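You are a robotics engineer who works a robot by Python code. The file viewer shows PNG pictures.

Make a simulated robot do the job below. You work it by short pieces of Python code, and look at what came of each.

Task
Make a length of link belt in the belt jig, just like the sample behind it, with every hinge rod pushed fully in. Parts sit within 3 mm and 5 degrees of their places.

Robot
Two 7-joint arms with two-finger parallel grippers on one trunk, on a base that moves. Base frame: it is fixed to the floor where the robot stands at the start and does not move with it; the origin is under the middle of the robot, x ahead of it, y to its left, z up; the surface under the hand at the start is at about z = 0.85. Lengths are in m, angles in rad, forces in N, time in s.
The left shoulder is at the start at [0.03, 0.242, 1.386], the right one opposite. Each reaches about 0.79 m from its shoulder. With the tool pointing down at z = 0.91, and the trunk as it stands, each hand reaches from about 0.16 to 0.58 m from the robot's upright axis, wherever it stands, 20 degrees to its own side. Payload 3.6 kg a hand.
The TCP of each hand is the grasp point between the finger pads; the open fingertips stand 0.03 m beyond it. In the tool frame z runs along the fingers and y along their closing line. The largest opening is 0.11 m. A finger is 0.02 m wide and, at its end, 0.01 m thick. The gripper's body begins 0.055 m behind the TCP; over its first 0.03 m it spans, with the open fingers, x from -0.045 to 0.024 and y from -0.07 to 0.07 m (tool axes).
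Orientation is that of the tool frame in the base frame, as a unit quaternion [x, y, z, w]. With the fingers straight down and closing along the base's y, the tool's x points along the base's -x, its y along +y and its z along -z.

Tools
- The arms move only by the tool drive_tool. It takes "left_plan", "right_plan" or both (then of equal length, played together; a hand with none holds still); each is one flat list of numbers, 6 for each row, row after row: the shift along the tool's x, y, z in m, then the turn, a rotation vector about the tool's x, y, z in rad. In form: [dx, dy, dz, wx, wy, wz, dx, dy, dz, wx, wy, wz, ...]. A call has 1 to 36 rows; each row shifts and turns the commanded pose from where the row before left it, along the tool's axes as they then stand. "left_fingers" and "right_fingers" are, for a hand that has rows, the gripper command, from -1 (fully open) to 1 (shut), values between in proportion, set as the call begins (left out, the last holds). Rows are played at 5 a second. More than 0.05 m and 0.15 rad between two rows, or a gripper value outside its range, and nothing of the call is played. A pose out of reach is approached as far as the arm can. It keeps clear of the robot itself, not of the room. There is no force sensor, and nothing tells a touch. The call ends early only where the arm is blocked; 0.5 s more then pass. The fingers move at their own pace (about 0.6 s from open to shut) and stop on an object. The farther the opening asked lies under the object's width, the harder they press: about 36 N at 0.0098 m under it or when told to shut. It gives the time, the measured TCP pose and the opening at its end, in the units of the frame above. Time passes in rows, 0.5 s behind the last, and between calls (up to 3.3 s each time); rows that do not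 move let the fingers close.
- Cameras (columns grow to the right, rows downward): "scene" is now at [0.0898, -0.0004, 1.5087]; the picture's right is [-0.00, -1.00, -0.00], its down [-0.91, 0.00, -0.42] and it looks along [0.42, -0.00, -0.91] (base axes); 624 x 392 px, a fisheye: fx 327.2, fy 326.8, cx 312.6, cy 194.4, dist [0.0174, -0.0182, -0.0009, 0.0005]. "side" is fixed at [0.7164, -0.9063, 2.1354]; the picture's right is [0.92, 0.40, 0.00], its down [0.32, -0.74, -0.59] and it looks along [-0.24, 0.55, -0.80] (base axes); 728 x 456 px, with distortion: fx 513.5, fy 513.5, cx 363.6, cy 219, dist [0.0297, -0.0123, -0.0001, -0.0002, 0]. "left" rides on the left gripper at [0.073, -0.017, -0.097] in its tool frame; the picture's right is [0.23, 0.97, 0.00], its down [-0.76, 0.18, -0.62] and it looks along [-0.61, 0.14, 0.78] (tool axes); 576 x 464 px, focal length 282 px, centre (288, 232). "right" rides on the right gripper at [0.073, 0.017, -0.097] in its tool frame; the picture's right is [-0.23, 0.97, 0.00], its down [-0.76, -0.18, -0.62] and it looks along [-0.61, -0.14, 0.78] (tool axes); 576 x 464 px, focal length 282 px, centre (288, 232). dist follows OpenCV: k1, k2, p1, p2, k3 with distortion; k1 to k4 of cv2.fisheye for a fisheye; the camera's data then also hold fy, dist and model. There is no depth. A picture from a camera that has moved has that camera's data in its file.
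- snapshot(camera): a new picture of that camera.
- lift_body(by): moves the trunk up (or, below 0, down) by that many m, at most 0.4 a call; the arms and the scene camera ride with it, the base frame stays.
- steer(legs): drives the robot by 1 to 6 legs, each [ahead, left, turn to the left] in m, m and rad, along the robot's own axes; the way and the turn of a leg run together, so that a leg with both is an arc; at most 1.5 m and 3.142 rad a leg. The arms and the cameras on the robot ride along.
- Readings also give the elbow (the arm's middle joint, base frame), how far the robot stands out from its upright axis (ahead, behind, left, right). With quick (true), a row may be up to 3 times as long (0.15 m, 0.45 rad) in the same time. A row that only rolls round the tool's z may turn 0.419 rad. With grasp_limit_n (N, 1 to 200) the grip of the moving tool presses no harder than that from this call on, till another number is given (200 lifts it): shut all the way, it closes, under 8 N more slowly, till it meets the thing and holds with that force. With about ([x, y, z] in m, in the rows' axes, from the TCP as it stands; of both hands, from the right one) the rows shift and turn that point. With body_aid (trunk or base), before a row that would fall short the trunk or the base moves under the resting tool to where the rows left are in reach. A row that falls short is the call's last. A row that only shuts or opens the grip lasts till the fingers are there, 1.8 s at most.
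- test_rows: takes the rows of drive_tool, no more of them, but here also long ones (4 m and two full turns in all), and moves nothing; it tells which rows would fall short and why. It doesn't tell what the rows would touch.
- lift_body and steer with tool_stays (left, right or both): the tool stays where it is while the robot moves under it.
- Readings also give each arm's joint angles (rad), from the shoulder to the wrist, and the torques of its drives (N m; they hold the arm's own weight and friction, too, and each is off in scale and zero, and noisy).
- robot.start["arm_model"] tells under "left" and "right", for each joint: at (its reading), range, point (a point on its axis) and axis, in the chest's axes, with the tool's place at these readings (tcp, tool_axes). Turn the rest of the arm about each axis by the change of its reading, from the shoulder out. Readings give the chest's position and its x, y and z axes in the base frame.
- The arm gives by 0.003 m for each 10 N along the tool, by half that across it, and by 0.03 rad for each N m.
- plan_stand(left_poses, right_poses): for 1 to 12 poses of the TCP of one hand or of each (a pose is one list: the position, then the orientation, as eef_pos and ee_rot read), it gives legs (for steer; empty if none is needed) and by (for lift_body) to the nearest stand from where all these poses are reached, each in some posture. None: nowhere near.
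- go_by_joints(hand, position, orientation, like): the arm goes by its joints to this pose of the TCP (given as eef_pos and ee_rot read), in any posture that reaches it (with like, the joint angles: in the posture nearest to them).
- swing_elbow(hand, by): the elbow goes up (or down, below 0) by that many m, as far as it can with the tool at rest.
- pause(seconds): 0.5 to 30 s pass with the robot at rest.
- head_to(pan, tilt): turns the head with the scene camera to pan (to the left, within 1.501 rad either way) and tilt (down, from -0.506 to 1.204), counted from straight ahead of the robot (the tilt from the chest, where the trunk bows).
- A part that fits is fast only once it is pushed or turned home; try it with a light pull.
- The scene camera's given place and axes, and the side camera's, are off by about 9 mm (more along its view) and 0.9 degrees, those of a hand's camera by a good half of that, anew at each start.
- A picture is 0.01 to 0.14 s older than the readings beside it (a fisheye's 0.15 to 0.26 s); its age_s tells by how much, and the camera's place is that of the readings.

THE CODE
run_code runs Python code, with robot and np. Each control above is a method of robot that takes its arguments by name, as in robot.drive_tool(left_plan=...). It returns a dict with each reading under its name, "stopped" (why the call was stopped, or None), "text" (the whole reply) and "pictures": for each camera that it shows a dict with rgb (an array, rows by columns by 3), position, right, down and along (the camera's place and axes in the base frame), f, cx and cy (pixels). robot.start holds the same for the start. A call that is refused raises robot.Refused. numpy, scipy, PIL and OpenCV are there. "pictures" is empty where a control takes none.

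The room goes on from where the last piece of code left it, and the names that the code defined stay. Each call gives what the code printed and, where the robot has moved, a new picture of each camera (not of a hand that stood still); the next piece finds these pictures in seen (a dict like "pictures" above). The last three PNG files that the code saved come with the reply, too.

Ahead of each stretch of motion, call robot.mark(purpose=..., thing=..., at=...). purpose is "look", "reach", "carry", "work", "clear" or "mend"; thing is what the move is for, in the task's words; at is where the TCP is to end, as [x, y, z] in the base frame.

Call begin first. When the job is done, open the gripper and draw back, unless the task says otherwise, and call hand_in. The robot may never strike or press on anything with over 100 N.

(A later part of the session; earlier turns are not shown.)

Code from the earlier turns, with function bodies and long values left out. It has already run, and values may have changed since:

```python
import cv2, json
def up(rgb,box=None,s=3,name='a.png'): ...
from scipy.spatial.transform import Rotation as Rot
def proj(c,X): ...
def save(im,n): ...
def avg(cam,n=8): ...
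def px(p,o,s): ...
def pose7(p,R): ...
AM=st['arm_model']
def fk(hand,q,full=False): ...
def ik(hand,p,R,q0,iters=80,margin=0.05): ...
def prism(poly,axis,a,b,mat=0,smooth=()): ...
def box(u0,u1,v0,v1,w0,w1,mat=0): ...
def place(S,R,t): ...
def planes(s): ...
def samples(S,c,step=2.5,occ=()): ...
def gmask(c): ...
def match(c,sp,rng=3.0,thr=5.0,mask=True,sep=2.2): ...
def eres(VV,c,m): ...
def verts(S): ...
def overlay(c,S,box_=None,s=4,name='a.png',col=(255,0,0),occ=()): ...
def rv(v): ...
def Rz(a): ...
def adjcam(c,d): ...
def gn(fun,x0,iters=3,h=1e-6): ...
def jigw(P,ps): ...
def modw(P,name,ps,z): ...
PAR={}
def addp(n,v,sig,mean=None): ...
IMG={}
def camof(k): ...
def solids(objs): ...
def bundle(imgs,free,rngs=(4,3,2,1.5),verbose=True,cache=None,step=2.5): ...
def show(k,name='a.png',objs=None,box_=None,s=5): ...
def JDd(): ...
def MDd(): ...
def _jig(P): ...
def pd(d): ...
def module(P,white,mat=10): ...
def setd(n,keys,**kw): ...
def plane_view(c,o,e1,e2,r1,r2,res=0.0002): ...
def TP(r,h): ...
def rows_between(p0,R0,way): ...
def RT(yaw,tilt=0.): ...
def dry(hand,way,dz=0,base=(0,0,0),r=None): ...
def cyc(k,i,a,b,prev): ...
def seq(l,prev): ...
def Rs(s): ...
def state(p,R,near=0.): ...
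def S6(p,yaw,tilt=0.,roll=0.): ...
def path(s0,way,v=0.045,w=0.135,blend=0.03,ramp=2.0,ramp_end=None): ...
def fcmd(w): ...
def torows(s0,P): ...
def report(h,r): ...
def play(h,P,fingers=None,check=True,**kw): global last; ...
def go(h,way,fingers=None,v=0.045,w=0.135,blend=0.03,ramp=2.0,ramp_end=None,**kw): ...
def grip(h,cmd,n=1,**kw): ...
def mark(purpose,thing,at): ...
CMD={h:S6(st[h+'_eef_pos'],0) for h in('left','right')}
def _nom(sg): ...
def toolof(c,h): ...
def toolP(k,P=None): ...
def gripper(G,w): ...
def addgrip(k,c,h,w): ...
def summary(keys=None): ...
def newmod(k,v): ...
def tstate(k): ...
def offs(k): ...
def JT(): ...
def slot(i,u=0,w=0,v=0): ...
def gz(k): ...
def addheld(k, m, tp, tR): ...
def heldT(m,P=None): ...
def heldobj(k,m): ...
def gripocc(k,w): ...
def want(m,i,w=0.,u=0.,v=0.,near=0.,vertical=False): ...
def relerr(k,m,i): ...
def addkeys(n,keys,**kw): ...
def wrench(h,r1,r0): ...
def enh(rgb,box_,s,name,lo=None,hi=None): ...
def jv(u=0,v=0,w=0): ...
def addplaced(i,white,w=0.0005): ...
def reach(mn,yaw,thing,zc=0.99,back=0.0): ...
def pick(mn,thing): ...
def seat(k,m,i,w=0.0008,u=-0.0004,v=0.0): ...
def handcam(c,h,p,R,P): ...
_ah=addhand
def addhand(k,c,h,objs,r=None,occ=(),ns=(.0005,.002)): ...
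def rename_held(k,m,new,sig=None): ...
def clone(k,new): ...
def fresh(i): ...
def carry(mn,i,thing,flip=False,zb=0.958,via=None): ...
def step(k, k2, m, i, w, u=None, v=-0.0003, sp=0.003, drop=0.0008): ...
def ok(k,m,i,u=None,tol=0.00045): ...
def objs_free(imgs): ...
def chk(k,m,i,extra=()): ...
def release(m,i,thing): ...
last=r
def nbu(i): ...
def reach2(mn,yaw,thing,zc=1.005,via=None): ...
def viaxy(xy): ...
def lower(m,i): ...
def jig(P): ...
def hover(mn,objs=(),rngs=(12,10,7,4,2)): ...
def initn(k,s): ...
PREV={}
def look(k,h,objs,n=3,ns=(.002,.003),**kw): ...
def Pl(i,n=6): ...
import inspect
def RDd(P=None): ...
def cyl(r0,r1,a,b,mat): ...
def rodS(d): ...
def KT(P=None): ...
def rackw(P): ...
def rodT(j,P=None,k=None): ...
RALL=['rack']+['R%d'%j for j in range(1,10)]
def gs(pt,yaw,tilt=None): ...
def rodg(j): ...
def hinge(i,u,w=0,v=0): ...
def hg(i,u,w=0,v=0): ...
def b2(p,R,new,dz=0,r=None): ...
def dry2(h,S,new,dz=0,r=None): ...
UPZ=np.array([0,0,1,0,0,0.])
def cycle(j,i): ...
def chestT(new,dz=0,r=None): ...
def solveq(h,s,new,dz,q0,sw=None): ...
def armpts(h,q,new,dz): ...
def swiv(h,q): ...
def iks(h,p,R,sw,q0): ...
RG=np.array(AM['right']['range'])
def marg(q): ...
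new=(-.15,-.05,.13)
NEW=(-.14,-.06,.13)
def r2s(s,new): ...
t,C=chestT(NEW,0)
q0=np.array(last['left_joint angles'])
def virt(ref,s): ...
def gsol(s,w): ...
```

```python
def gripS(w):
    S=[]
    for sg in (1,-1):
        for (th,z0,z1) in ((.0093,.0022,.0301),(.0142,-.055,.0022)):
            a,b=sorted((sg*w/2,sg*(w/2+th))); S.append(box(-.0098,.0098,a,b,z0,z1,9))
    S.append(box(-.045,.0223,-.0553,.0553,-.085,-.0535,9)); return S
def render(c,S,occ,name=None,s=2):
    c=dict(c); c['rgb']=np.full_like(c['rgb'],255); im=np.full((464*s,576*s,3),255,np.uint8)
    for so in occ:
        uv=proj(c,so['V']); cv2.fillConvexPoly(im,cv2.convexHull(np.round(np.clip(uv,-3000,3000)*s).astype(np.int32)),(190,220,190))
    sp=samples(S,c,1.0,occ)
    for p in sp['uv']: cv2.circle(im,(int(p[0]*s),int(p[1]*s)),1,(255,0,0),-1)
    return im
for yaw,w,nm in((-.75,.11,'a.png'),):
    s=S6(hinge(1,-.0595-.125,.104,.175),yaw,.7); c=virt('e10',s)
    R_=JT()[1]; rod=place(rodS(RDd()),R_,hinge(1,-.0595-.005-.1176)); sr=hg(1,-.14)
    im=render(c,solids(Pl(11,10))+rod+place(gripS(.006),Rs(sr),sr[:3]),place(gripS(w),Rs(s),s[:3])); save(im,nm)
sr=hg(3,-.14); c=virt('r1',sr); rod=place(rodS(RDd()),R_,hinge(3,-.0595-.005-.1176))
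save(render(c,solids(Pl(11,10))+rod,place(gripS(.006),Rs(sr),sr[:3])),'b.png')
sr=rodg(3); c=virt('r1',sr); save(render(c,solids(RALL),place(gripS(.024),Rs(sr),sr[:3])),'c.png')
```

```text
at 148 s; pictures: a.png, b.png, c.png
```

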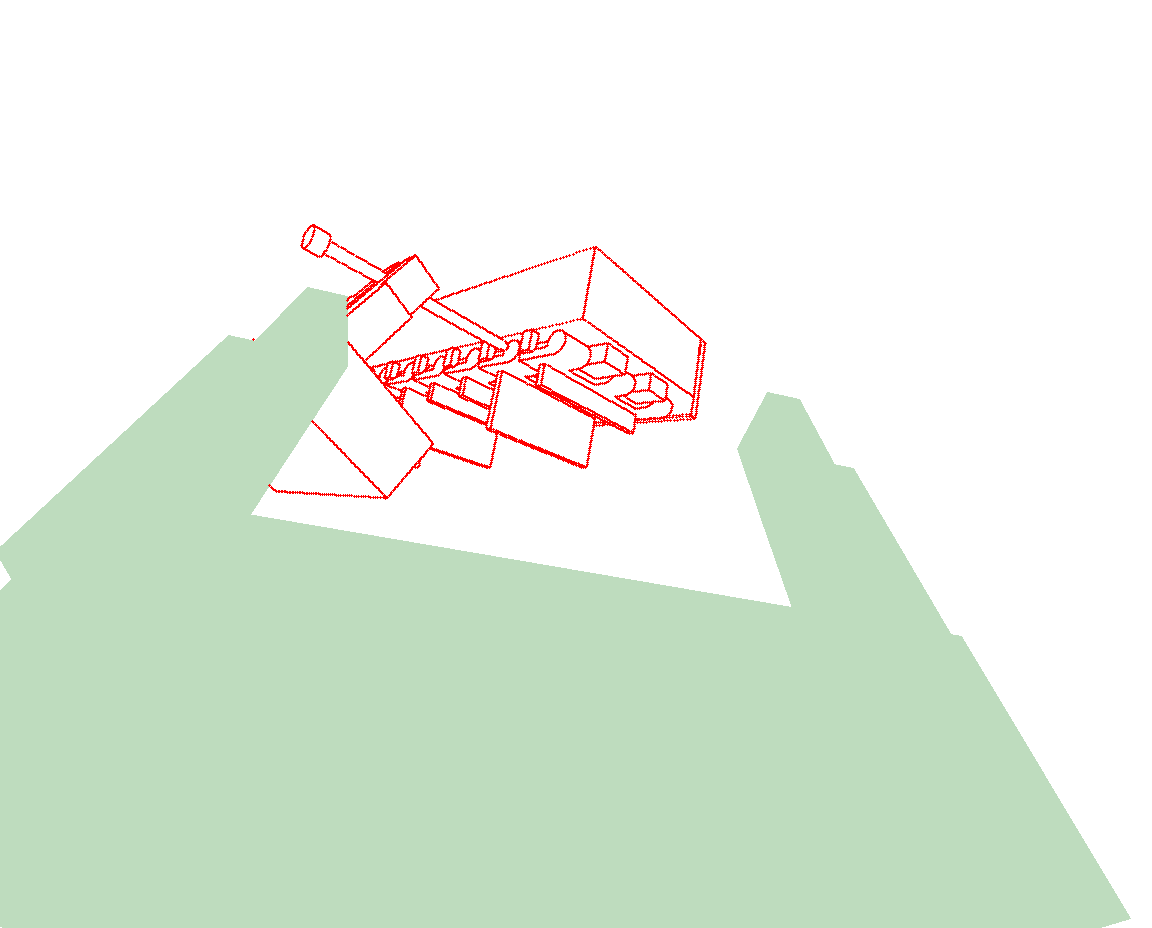

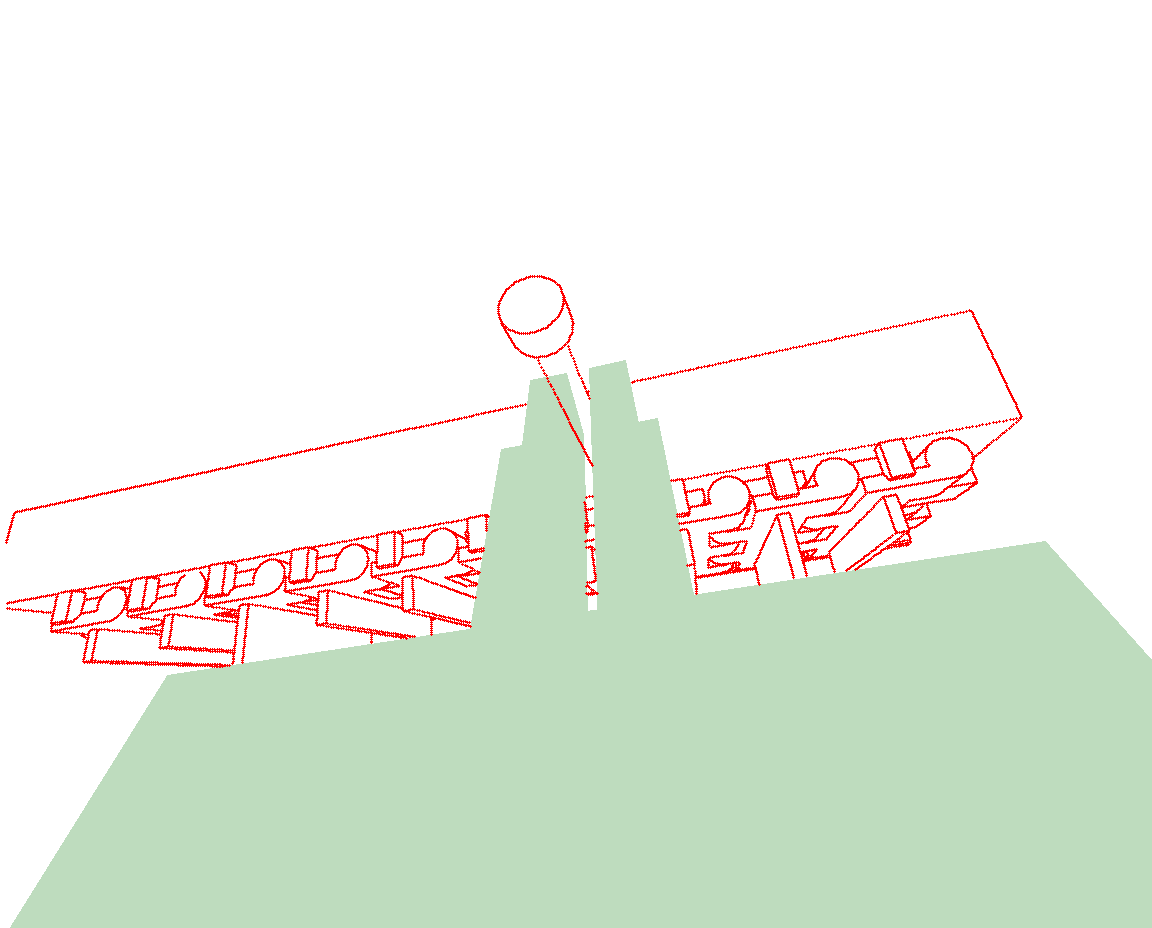

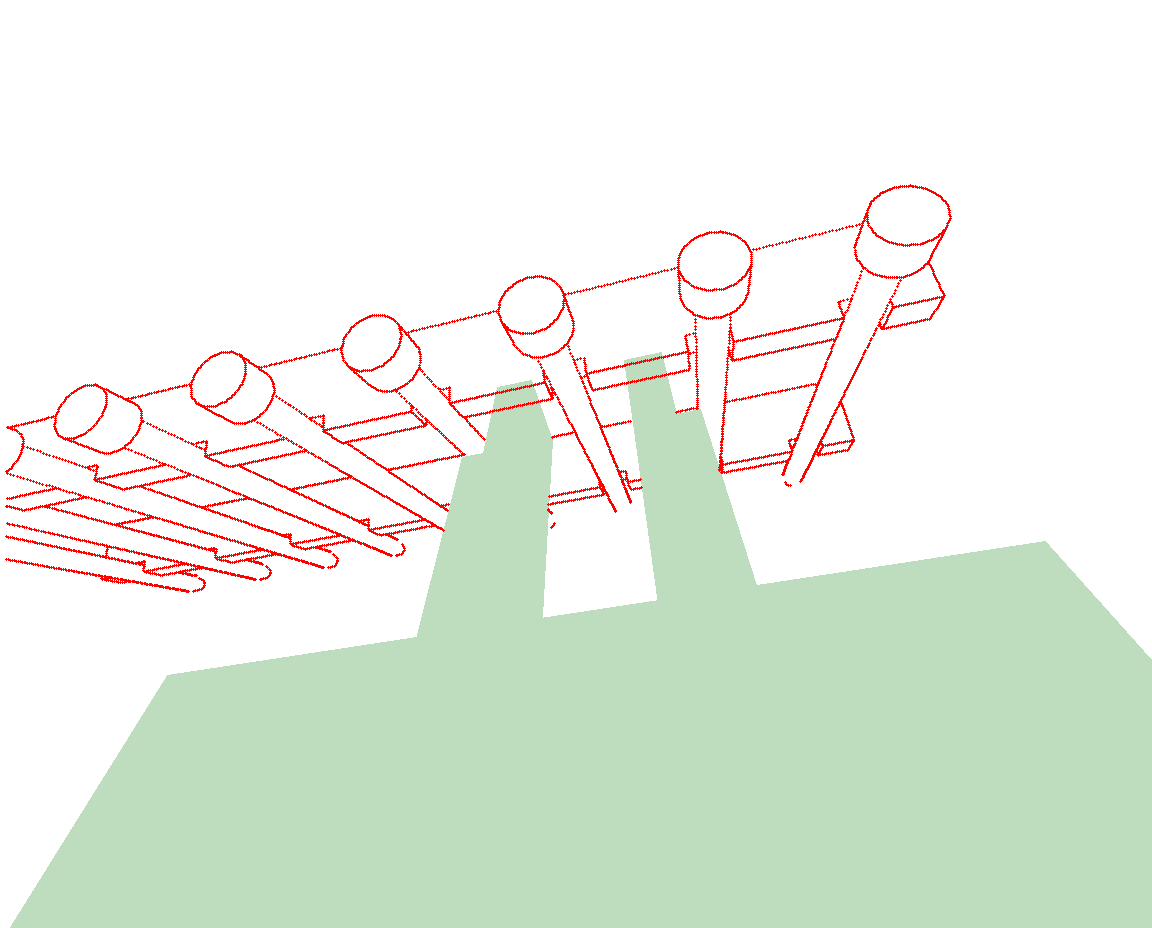

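```python
sL=S6(hinge(1,-.0595-.125,.104,.175),-.76,.7); sn=r2s(sL,NEW)
lift=CMD['left'].copy(); lift[2]=1.01
P=np.vstack([path(CMD['left'],[lift]),path(lift,[sn])]); print(len(P))
print(robot.test_rows(left_plan=torows(CMD['left'],P).ravel().tolist())['text'])
mark('clear','blue module 10',sn[:3])
go('left',[lift],v=.035,ramp_end=1.0)
go('left',[sn],fingers=-1,w=.145)
print(last['text'])
```

```text
21
every row is in reach
t=149.7 left at [ 0.4734 -0.2377  1.0103  0.1281 -0.0044 -0.0057] err mm [-1.6  2.8  0.3] mrad [-0.7 -1.  -5.7] w 0.0217 stopped None q [1.361, 0.557, -1.501, 1.503, -2.346, 1.778, -1.838]
t=153.6 left at [ 0.4593 -0.1113  1.0053 -1.6728  0.7026  0.0012] err mm [0.4 1.9 0.5] mrad [-0.8  2.6  1.2] w 0.1098 stopped None q [1.761, 1.237, -2.292, 2.154, -2.178, 0.414, -3.004]
time: 153.6
left_eef_pos: [0.4593, -0.1113, 1.0053]
left_ee_rot: [0.697, 0.629, -0.255, 0.231]
left_width: 0.1098
left_joint angles: [1.761, 1.237, -2.292, 2.154, -2.178, 0.414, -3.004]
left_joint torques: [8.91, -1.58, 6.7, 2.12, -0.08, -0.57, 0.14]
left_elbow: [0.4916, 0.2575, 1.3007]
right_eef_pos: [-0.0248, -0.5691, 1.1198]
right_ee_rot: [0.38, 0.925, 0.0, 0.001]
right_width: 0.11
right_joint angles: [1.25, -0.354, 1.127, 1.953, 0.754, 2.595, 0.614]
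right_joint torques: [12.34, -0.17, -6.57, 2.62, -0.18, 0.11, 0.09]
right_elbow: [0.1209, -0.3408, 1.2042]
left joints allow a turn about the tool's z of: [0.175, -6.283]
trunk travel left (down, up): [-0.42, 0.343]
robot x, y, heading: [0.0029, -0.0007, -0.782]
stands out: [0.471, 0.319, 0.603, 0.492]
chest position: [0.0175, -0.0155, 1.3055]
chest axes: [[0.7079, -0.7035, -0.0627], [0.7049, 0.7093, -0.0001], [0.0445, -0.0442, 0.998]]
head pan, tilt: [-0.005, 1.133]
at 154 s; pictures: scene, left, side
```

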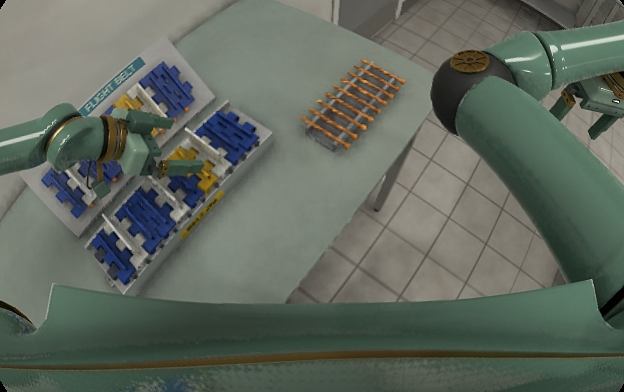

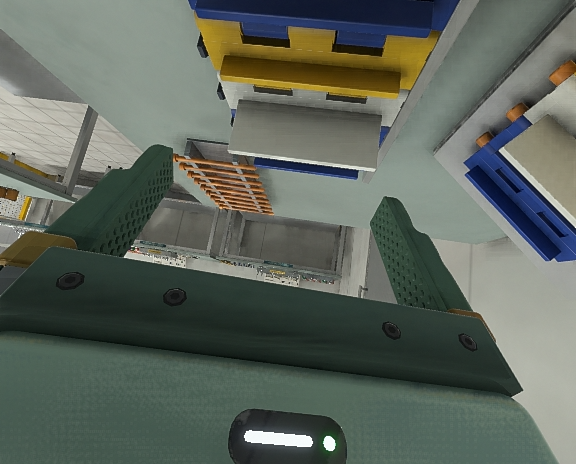

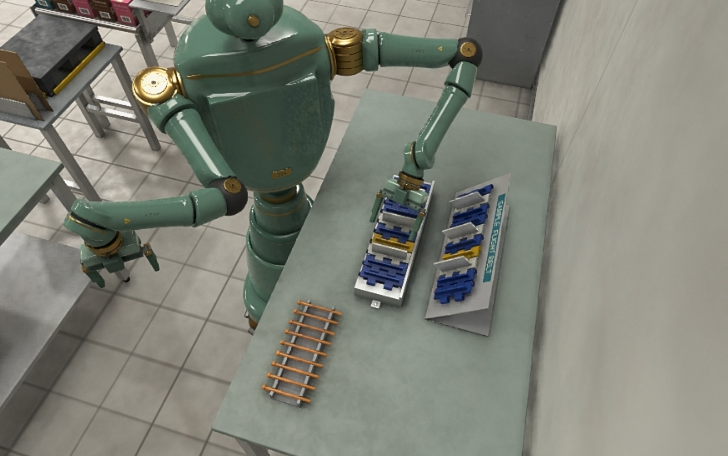

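```python
cside=avg('left',4)
x,y,a=last['robot x, y, heading']; th=NEW[2]-a
d=(Rz(-a-th/2)@np.array([NEW[0]-x,NEW[1]-y,0]))[:2]*(th/2)/np.sin(th/2); print(d,th)
H1=rodg(1)+0.09*UPZ
mark('reach','hinge rod 1',H1[:3])
r=robot.steer(legs=[[float(d[0]),float(d[1]),float(th)]]); last=r; print(r['text'])
for h in('left','right'): CMD[h]=state(*TP(r,h),0.)
print(CMD)
up(cside['rgb'],(150,120,330,240),7,'a.png')
```

```text
[-0.1205 -0.1056] 0.912
time: 156.2
left_eef_pos: [0.2285, 0.2313, 1.0052]
left_ee_rot: [0.356, 0.869, -0.13, 0.319]
left_width: 0.1098
left_joint angles: [1.759, 1.237, -2.292, 2.152, -2.178, 0.414, -3.004]
left_joint torques: [9.35, -1.72, 6.63, 2.19, -0.15, -0.47, 0.16]
left_elbow: [-0.0382, 0.4886, 1.3009]
right_eef_pos: [0.2826, -0.4321, 1.1191]
right_ee_rot: [-0.056, 0.998, 0.0, 0.001]
right_width: 0.11
right_joint angles: [1.25, -0.354, 1.127, 1.951, 0.754, 2.595, 0.614]
right_joint torques: [12.98, 0.02, -6.19, 2.32, -0.18, 0.08, 0.0]
right_elbow: [0.2013, -0.1783, 1.2028]
trunk travel left (down, up): [-0.419, 0.344]
robot x, y, heading: [-0.1449, -0.0602, 0.106]
stands out: [0.47, 0.31, 0.604, 0.491]
chest position: [-0.1225, -0.0543, 1.3055]
chest axes: [[0.9918, 0.112, -0.0621], [-0.1123, 0.9937, -0.0004], [0.0616, 0.0074, 0.9981]]
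head pan, tilt: [-0.005, 1.133]
{'left': array([ 0.2285,  0.2313,  1.0052, -0.7772,  0.7031,  0.0012]), 'right': array([ 0.2826, -0.4321,  1.1191,  0.1121,  0.002 , -0.0001])}
at 156 s; pictures: scene, right, left, side, a.png
```

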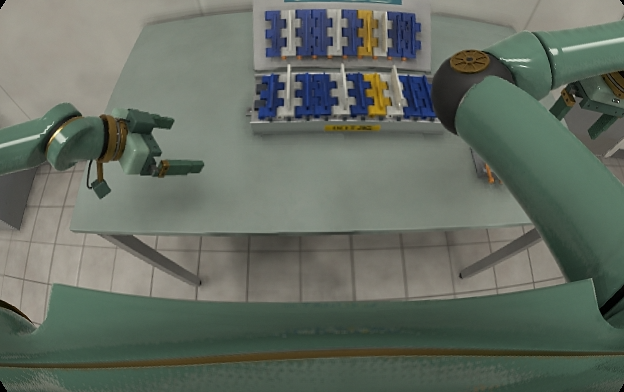

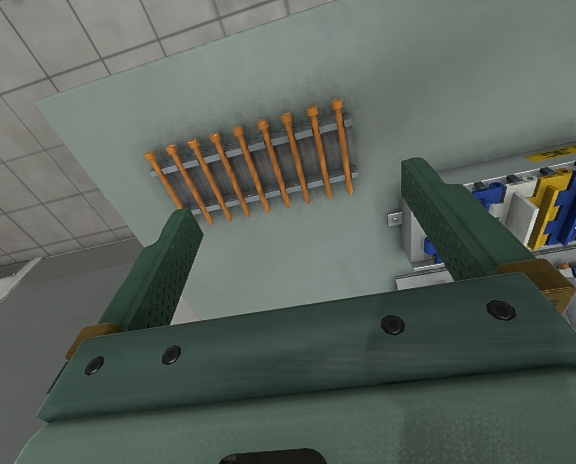

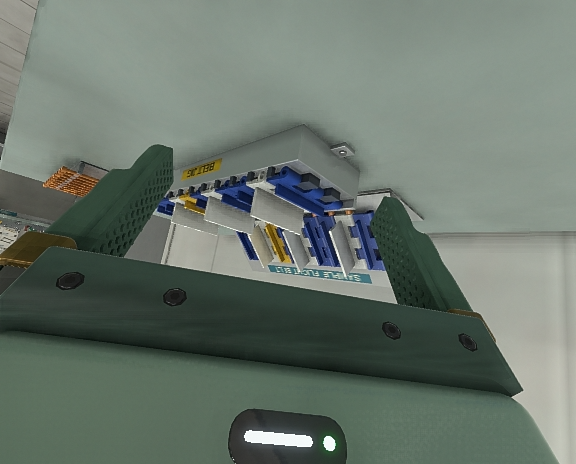

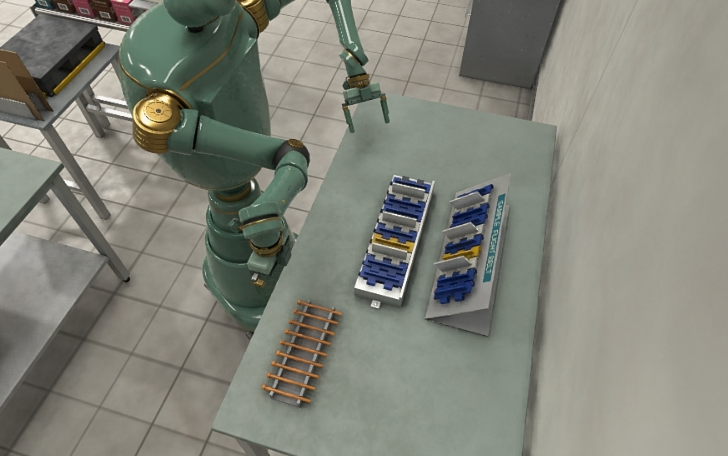

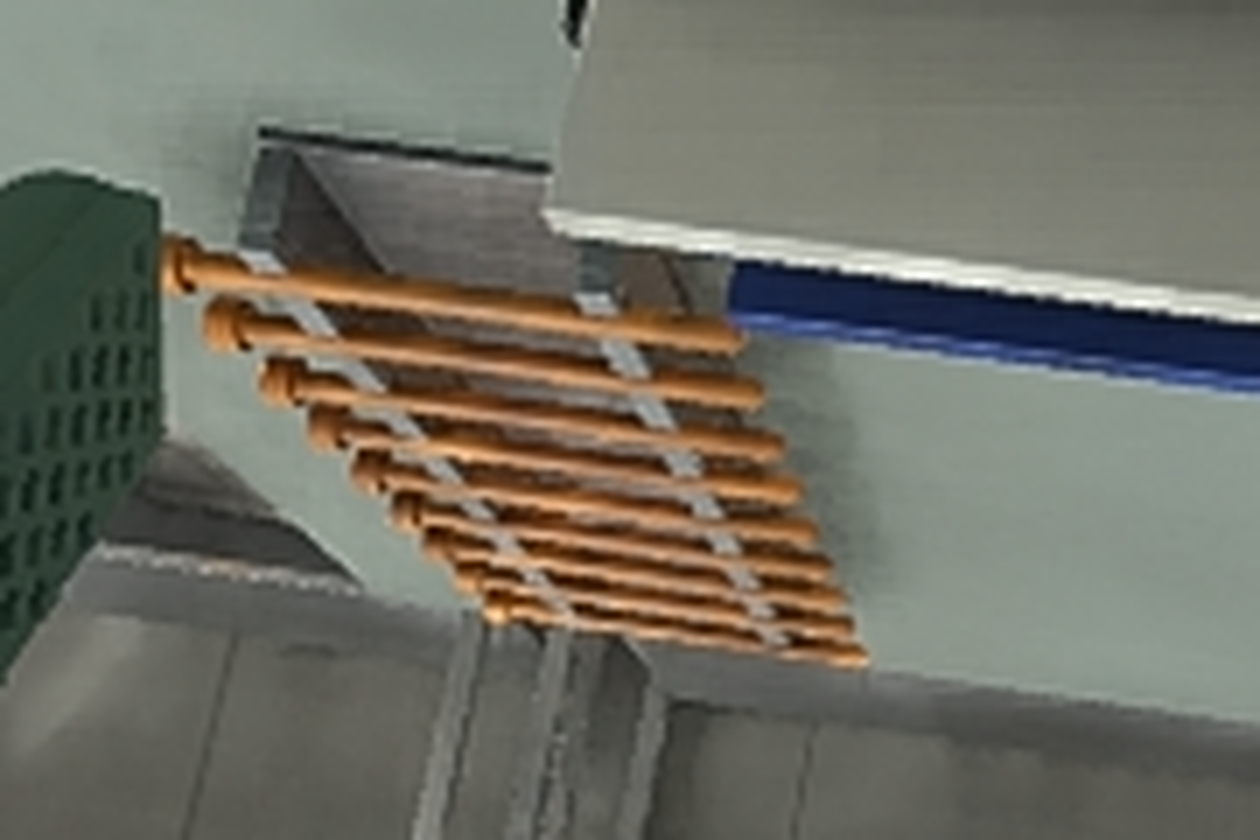

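```python
PREV.clear()
look('v0','left',Pl(11,10),n=6,ns=(.004,.008)); look('r2','right',RALL+Pl(11,10),n=4,ns=(.004,.008))
bundle(['v0'],['n_v0'],rngs=(6,4,3,2,1.5)); bundle(['r2'],['n_r2'],rngs=(6,4,3,2,1.5))
print(PAR['n_v0']*1000,PAR['n_r2']*1000)
show('v0','a.png',None,(150,110,380,250),6); show('r2','b.png',None,(130,80,576,280),3)
cur_=tuple(last['robot x, y, heading']); t,C=chestT(cur_,0)
qa=np.array(last['right_joint angles'])
for hz in (.07,):
  s=rodg(1)+hz*UPZ
  for sw in (1.0,1.3):
    qb,okk=iks('right',C.T@(s[:3]-t),C.T@Rs(s),sw,np.array([0.2,1.0,-.5,1.8,.9,-1.1,.9])); print(sw,okk,np.round(qb,2))
    for f in np.linspace(0,1,9):
        q=qa+(qb-qa)*f; p,R,ax,pt=fk('right',q,True); p=C@p+t; R=C@R
        print('   ',np.round(p,3),'z',np.round(R[:,2],2),'cam',np.round(p+R@[.073,.017,-.097],2),'elb',np.round(C@pt[3]+t,2))
```

```text
{'v0': (1055, 0.32)}
{'r2': (1894, 0.23)}
[-1.7519 -0.4946 -1.8646  2.5856  1.7184  0.2785] [ 1.6672  0.1273  0.1409 -0.6717 -0.5337  1.8611]
1.0 True [ 0.08  0.87 -0.18  2.    1.08 -1.49  0.87]
    [ 0.283 -0.433  1.12 ] z [ 0. -0. -1.] cam [ 0.21 -0.42  1.22] elb [ 0.2  -0.18  1.2 ]
    [ 0.208 -0.548  1.163] z [-0.33 -0.49 -0.81] cam [ 0.17 -0.5   1.27] elb [ 0.19 -0.22  1.16]
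    [ 0.17  -0.619  1.271] z [-0.5  -0.82 -0.27] cam [ 0.17 -0.52  1.35] elb [ 0.18 -0.27  1.12]
    [ 0.194 -0.618  1.396] z [-0.38 -0.84  0.4 ] cam [ 0.2  -0.5   1.41] elb [ 0.16 -0.32  1.09]
    [ 0.279 -0.546  1.469] z [ 0.04 -0.52  0.85] cam [ 0.27 -0.43  1.43] elb [ 0.12 -0.36  1.07]
    [ 0.382 -0.438  1.438] z [ 0.56 -0.05  0.83] cam [ 0.33 -0.36  1.36] elb [ 0.09 -0.41  1.06]
    [ 0.445 -0.35   1.302] z [0.89 0.31 0.33] cam [ 0.35 -0.31  1.24] elb [ 0.05 -0.45  1.06]
    [ 0.427 -0.326  1.115] z [ 0.85  0.37 -0.37] cam [ 0.31 -0.32  1.1 ] elb [ 0.01 -0.49  1.08]
    [ 0.332 -0.377  0.961] z [ 0.49  0.07 -0.87] cam [ 0.22 -0.37  1.01] elb [-0.02 -0.52  1.1 ]
1.3 True [ 0.22  1.1  -0.47  2.    1.07 -1.28  1.02]
    [ 0.283 -0.433  1.12 ] z [ 0. -0. -1.] cam [ 0.21 -0.42  1.22] elb [ 0.2  -0.18  1.2 ]
    [ 0.212 -0.553  1.18 ] z [-0.3  -0.51 -0.81] cam [ 0.17 -0.5   1.28] elb [ 0.2  -0.23  1.17]
    [ 0.171 -0.619  1.303] z [-0.49 -0.83 -0.26] cam [ 0.16 -0.52  1.37] elb [ 0.19 -0.28  1.14]
    [ 0.188 -0.601  1.441] z [-0.41 -0.8   0.43] cam [ 0.19 -0.48  1.45] elb [ 0.17 -0.34  1.11]
    [ 0.268 -0.507  1.52 ] z [-0.05 -0.42  0.9 ] cam [ 0.25 -0.4   1.46] elb [ 0.14 -0.39  1.1 ]
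    [ 0.372 -0.384  1.483] z [0.45 0.1  0.89] cam [ 0.32 -0.32  1.39] elb [ 0.1  -0.44  1.09]
    [ 0.441 -0.297  1.331] z [0.81 0.46 0.36] cam [ 0.34 -0.28  1.26] elb [ 0.07 -0.48  1.1 ]
    [ 0.427 -0.293  1.126] z [ 0.81  0.45 -0.36] cam [ 0.31 -0.3   1.11] elb [ 0.03 -0.52  1.12]
    [ 0.332 -0.377  0.961] z [ 0.49  0.07 -0.87] cam [ 0.22 -0.37  1.01] elb [ 0.   -0.56  1.16]
at 156 s; pictures: a.png, b.png
```

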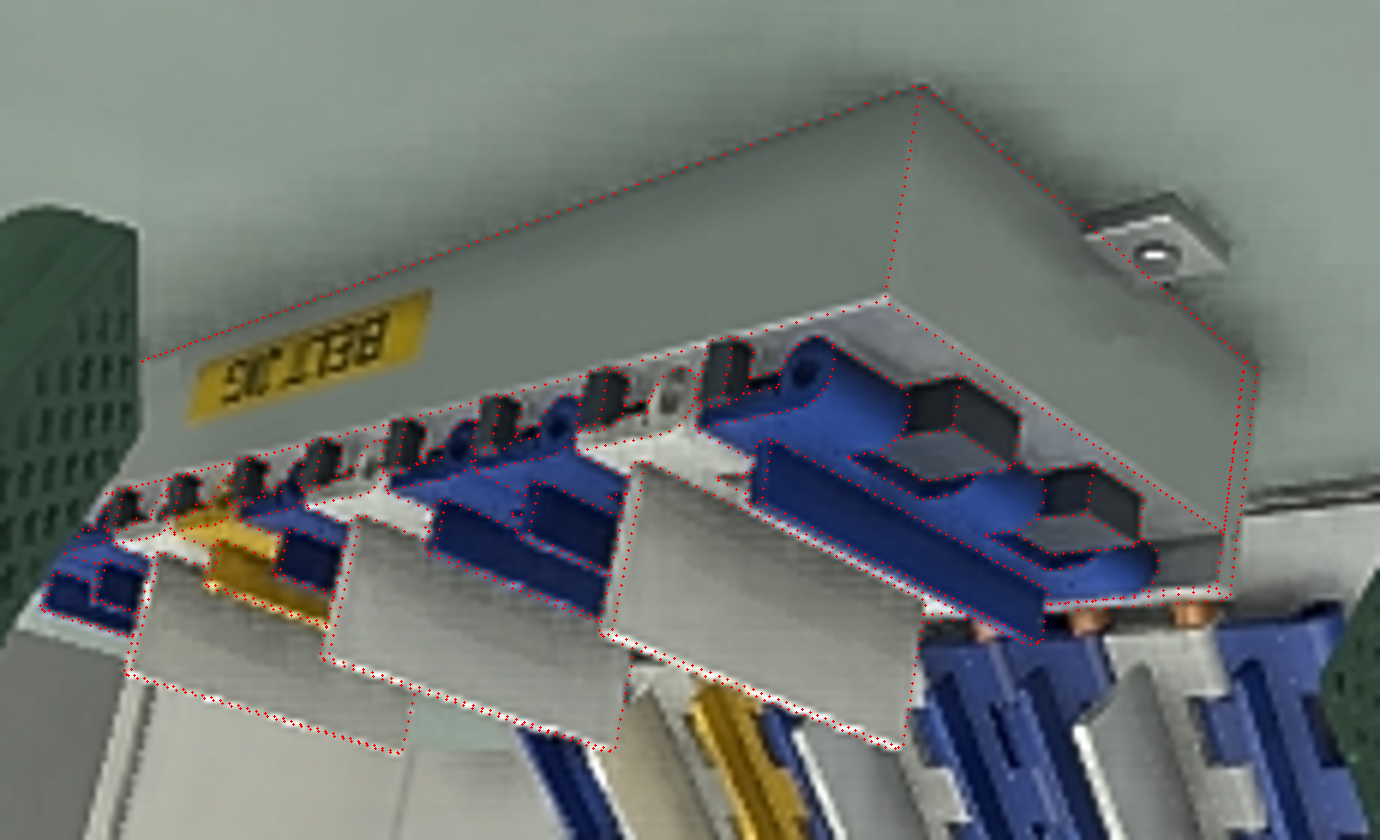

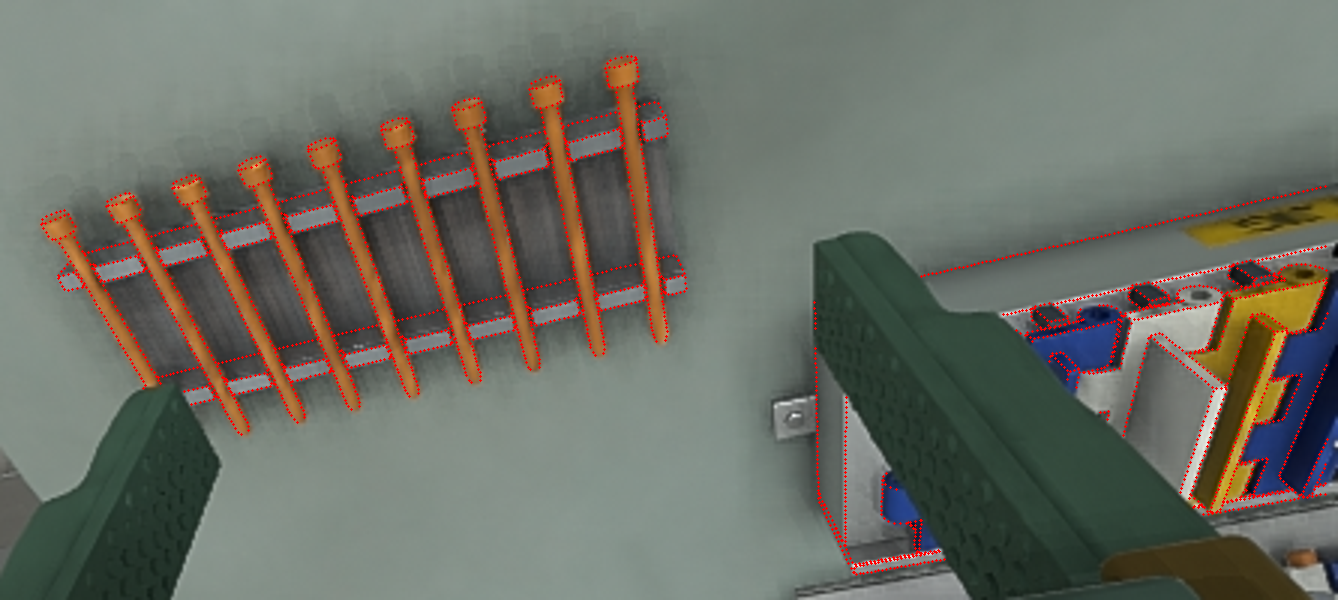

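```python
s=rodg(1)+.14*UPZ; s[:3]+=[-.02,0,0]
qb,okk=iks('right',C.T@(s[:3]-t),C.T@Rs(s),1.2,np.array([0.2,1.0,-.5,1.8,.9,-1.1,.9])); print(okk,np.round(qb,2))
mark('reach','hinge rod 1',rodg(1)[:3])
try:
    r=robot.go_by_joints(hand='right',position=s[:3].tolist(),orientation=Rot.from_matrix(Rs(s)).as_quat().tolist(),like=qb.tolist()); last=r; print(r['text']); CMD['right']=s.copy()
except robot.Refused as e: print('refused',e)
```

```text
True [ 0.1   1.11 -0.18  2.19  1.28 -1.55  1.08]
time: 161.5
left_eef_pos: [0.2284, 0.2302, 1.0056]
left_ee_rot: [0.357, 0.868, -0.131, 0.319]
left_width: 0.1098
left_joint angles: [1.758, 1.236, -2.292, 2.15, -2.18, 0.412, -3.004]
left_joint torques: [9.68, -1.31, 6.61, 2.19, -0.14, -0.47, 0.2]
left_elbow: [-0.0371, 0.4878, 1.3002]
right_eef_pos: [0.3119, -0.3782, 1.0312]
right_ee_rot: [-0.063, 0.964, 0.016, 0.259]
right_width: 0.11
right_joint angles: [0.089, 1.091, -0.159, 2.192, 1.271, -1.571, 1.08]
right_joint torques: [6.98, 8.65, 5.81, 3.0, -0.46, 0.28, 0.06]
right_elbow: [-0.0147, -0.5625, 1.1574]
trunk travel left (down, up): [-0.419, 0.344]
robot x, y, heading: [-0.1447, -0.06, 0.106]
stands out: [0.471, 0.311, 0.603, 0.595]
chest position: [-0.1213, -0.0535, 1.3065]
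chest axes: [[0.9919, 0.1109, -0.0623], [-0.1111, 0.9938, 0.0], [0.0619, 0.0069, 0.9981]]
head pan, tilt: [-0.005, 1.133]
at 162 s; pictures: scene, right, side
```

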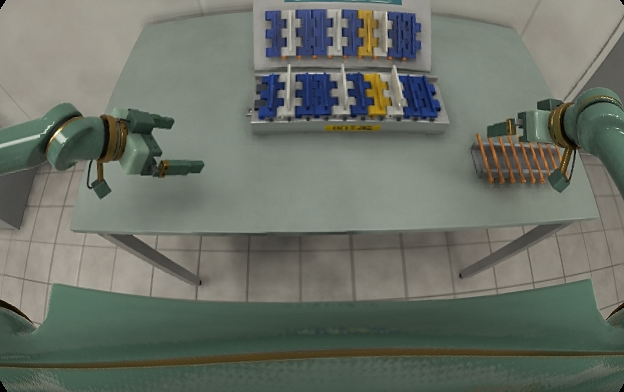

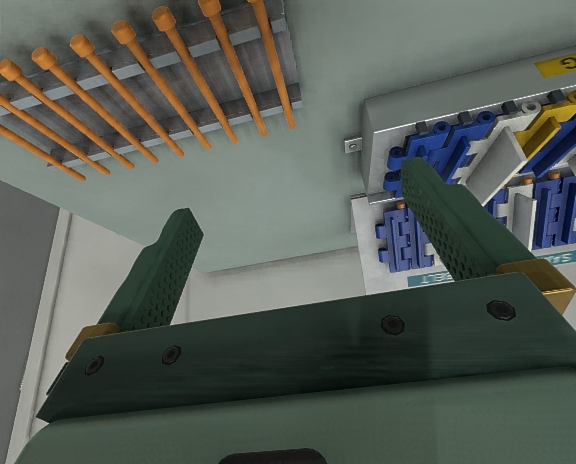

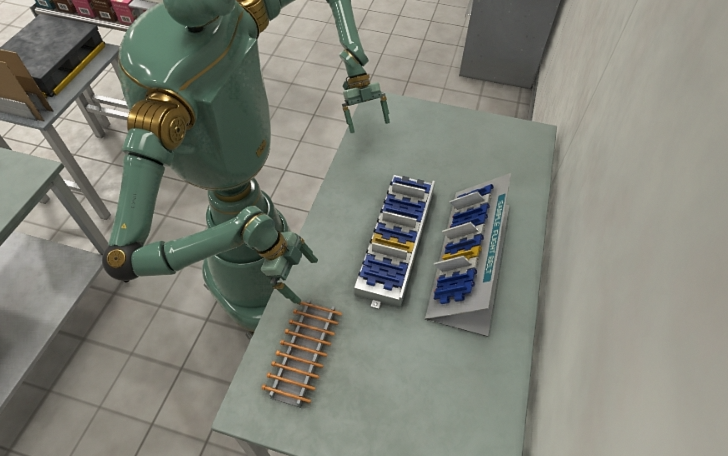

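```python
look('r3','right',RALL+Pl(11,10),n=4,ns=(.002,.004))
bundle(['r3'],['n_r3'],rngs=(6,4,3,2,1.5)); print(PAR['n_r3']*1000)
show('r3','a.png',None,(0,0,576,240),2.6)
for js in([1,2,3,4,5],[9,8,7,6]):
    S=sum([cycle(j,j) for j in js],[])
    for a in range(0,len(S),18):
        print(js,robot.test_rows(right_plan=torows(CMD['right'],np.array(S[a:a+18])).ravel().tolist())['text'][:300])
print([k for k in PAR if k.startswith('g_')],IMG['g_r0']['deps'],IMG['g_r0']['objs'])
```

```text
{'r3': (2969, 0.3)}
[ 0.7022  0.0077 -1.7423  0.4085  1.7736  3.3261]
[1, 2, 3, 4, 5] every row is in reach
[1, 2, 3, 4, 5] every row is in reach
[9, 8, 7, 6] every row is in reach
[9, 8, 7, 6] every row is in reach
[] ['m_right', 'k_right'] ['g_r0']
at 162 s; pictures: scene, side, a.png
```

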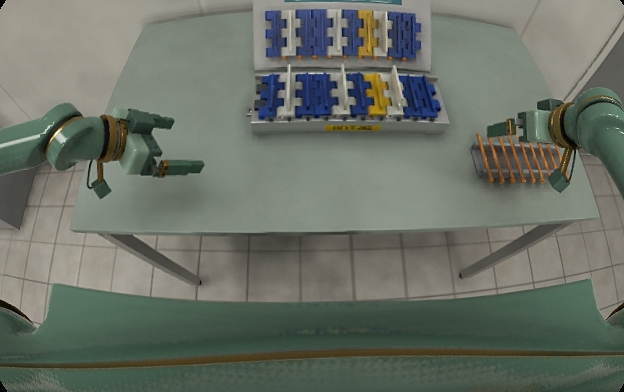

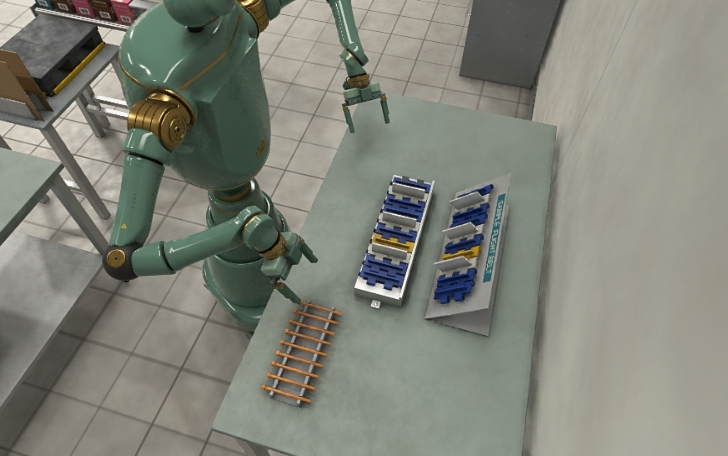

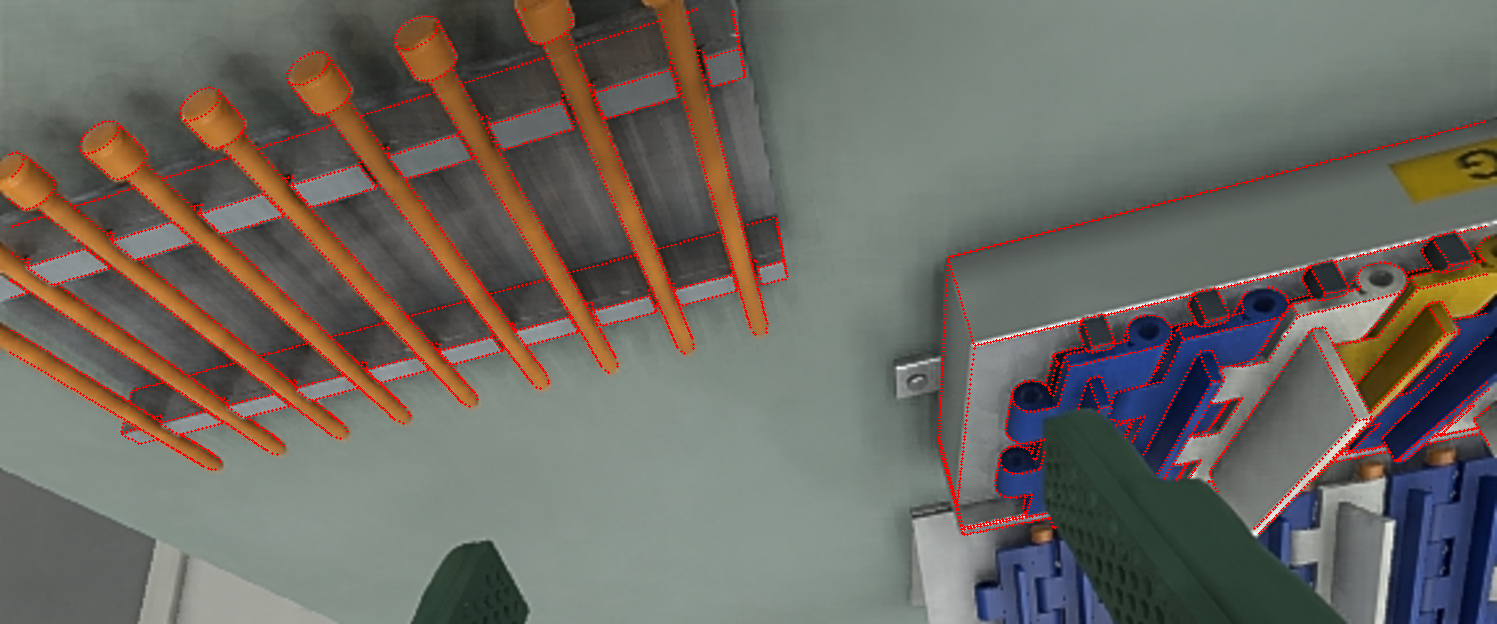

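```python
bundle(['s_right','r1','r2','r3','s_side','g_r0'],['rack','RD']+RALL[1:]+['n_s_right','n_r1','n_r2','n_r3','m_right'],rngs=(2,1.5))
print({k:round(float(v)*1000,2) for k,v in RDd().items()},PAR['rack'],PAR['m_right']*1000,offs('r3')*1000)
mark('reach','hinge rod 1',rodg(1)[:3])
go('right',[rodg(1)+.025*UPZ-offs('r3')*[1,1,1,0,0,0]],fingers=fcmd(.024),v=.035)
look('a1','right',RALL+Pl(11,10),n=4,ns=(.002,.004))
bundle(['a1'],['n_a1'],rngs=(8,5,3,2,1.5)); print(PAR['n_a1']*1000,offs('a1')*1000)
show('a1','a.png',None,(0,0,576,330),2.6)
```

```text
{'s_right': (2626, 0.22), 'r1': (2598, 0.2), 'r2': (1904, 0.2), 'r3': (3006, 0.21), 's_side': (2107, 0.32), 'g_r0': (651, 0.25)}
{'rs': 3.32, 'L': 117.88, 'rh': 5.84, 'hl': 7.5, 'tl': 3.95, 'rt': 1.83, 'sp': 29.95, 'a0': 16.38, 'a1': 24.09, 'b0': 86.28, 'b1': 94.01, 'wt': 0.86, 'sw': 4.37, 've': 133.61, 'wb': -21.57} [ 0.3148 -0.4997  0.8736  0.1314] [ 4.2617 -1.6443  1.3088 -1.5476  5.0314 12.1985] [ 0.0123 -1.0237 -1.1787 -0.3829  2.7379 -1.4639]
t=163.2 right at [ 0.3306 -0.377   0.9148  0.132   0.5209 -0.002 ] err mm [-0.8 -0.9 -1.5] mrad [ 0.6  0.9 -2. ] w 0.0237 stopped None q [0.077, 0.873, -0.297, 1.901, 0.963, -1.307, 0.838]
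{'a1': (2415, 0.31)}
[ 1.2772 -0.1832 -0.1234 -1.322   1.126   0.4112] [ 0.4394 -1.3623 -1.0745 -0.1609  0.2745 -1.0695]
at 163 s; pictures: scene, right, side, a.png
```

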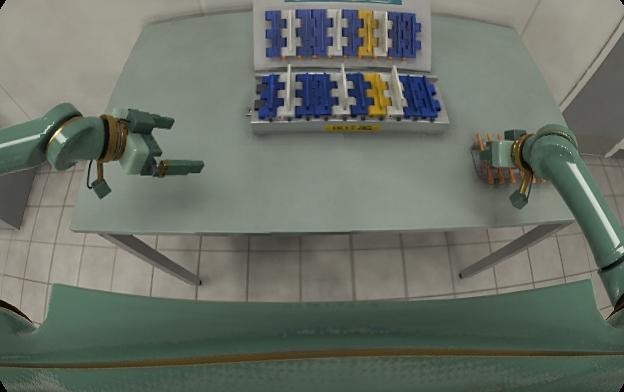

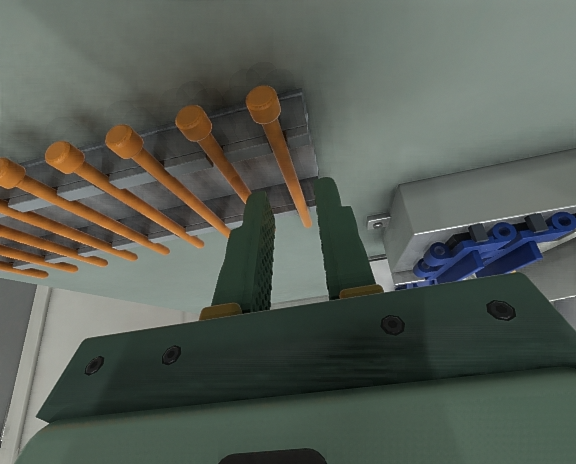

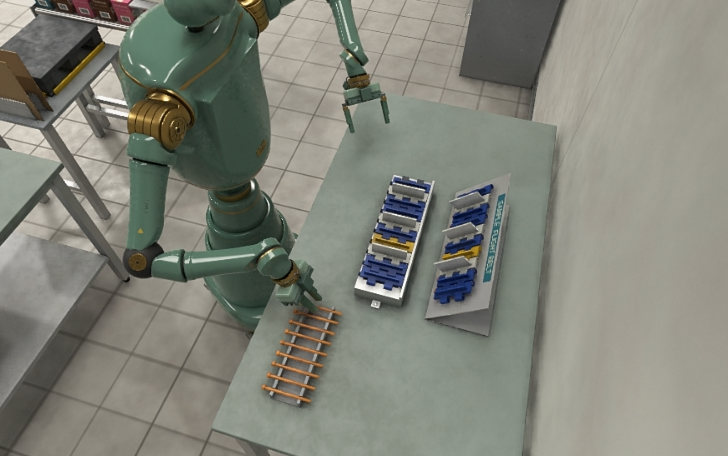

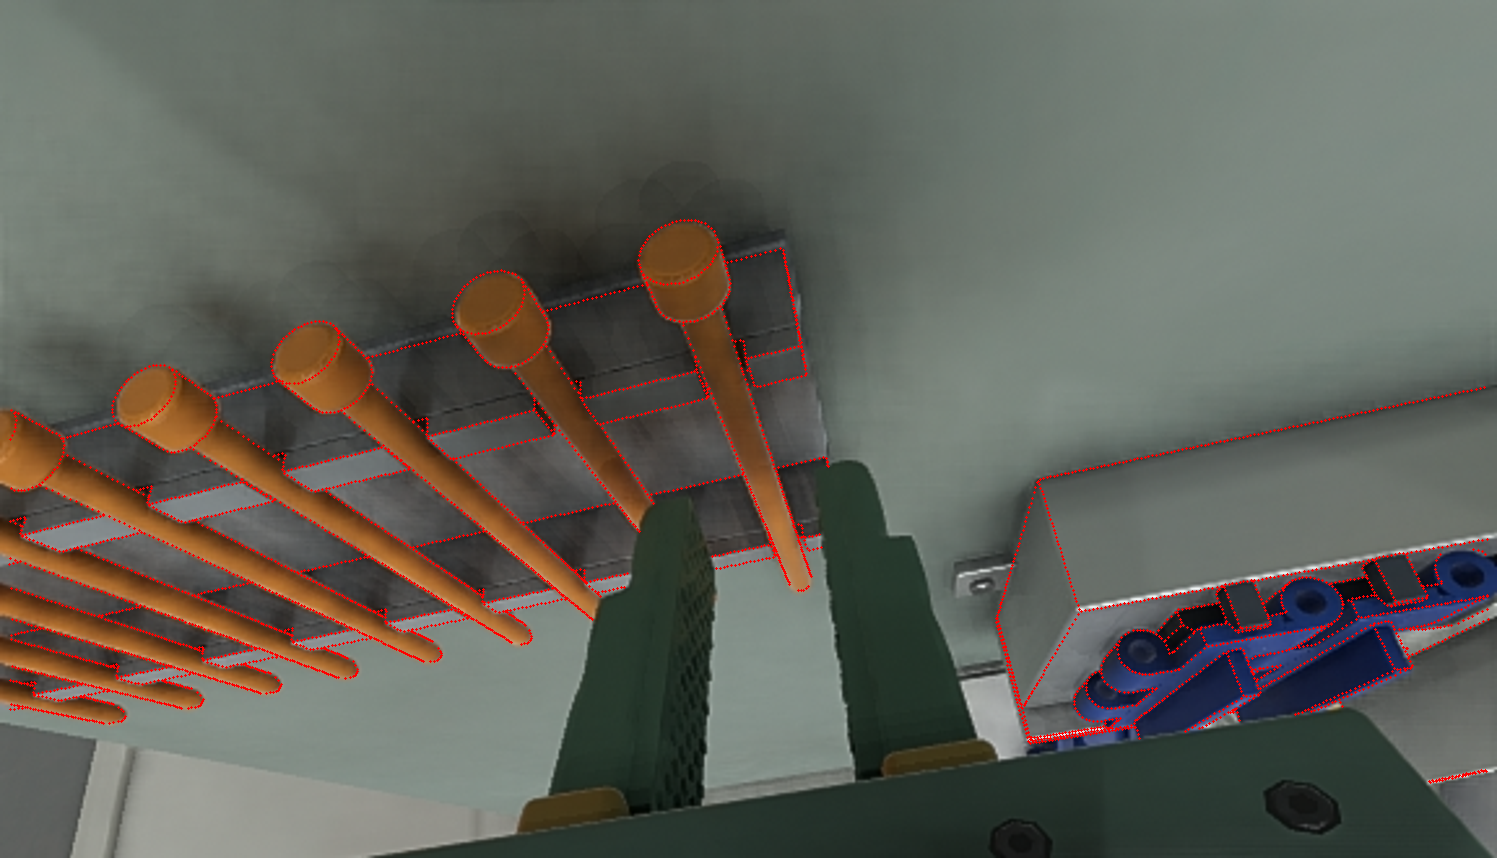

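```python
bundle(['s_right','r1','r2','r3','a1','s_side','g_r0'],['rack','RD']+RALL[1:]+['n_s_right','n_r1','n_r2','n_r3','n_a1','m_right'],rngs=(2,1.5))
print({k:round(float(v)*1000,2) for k,v in RDd().items()},PAR['rack'],PAR['m_right']*1000,offs('a1')*1000)
def faceview(k,i,rng=.012,res=.00005,u=-.0595,gam=.6):
    c=camof(k); R_=JT()[1]; o=hinge(i,u)
    A,B=np.meshgrid(np.arange(-rng,rng,res),np.arange(-rng,rng,res)); uv=proj(c,o-A[...,None]*R_[:,1]-B[...,None]*R_[:,2]).astype(np.float32)
    im=cv2.remap(c['rgb'].astype(np.float32),uv[...,0],uv[...,1],cv2.INTER_CUBIC); im=np.ascontiguousarray(np.clip(im/np.percentile(im,99),0,1)**gam*255)
    n=im.shape[0]//2
    for rr in(.003,.004,.005,.0074):
        for a in np.arange(0,6.28,.26): cv2.circle(im,(int(n+rr/res*np.cos(a)),int(n+rr/res*np.sin(a))),1,(255,0,0),-1)
    return im
save(np.vstack([np.hstack([faceview('a1',9),faceview('a1',8),faceview('r3',7)]),np.hstack([faceview('r3',9),faceview('v0',0),faceview('v0',1)])]),'a.png')
up(camof('a1')['rgb'],(230,75,330,240),8,'b.png')
```

```text
{'s_right': (2626, 0.23), 'r1': (2596, 0.21), 'r2': (1911, 0.2), 'r3': (3017, 0.21), 'a1': (2421, 0.28), 's_side': (2101, 0.33), 'g_r0': (650, 0.25)}
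{'rs': 3.34, 'L': 117.85, 'rh': 5.87, 'hl': 7.42, 'tl': 3.91, 'rt': 1.8, 'sp': 29.91, 'a0': 16.2, 'a1': 23.98, 'b0': 86.08, 'b1': 93.81, 'wt': 0.98, 'sw': 4.33, 've': 133.44, 'wb': -21.55} [ 0.3148 -0.4995  0.8739  0.1316] [ 4.2392 -1.6482  1.3105 -1.5427  5.2457 12.1489] [ 0.6045 -1.2763 -0.9265 -0.0102 -0.1317 -1.6618]
at 163 s; pictures: a.png, b.png
```

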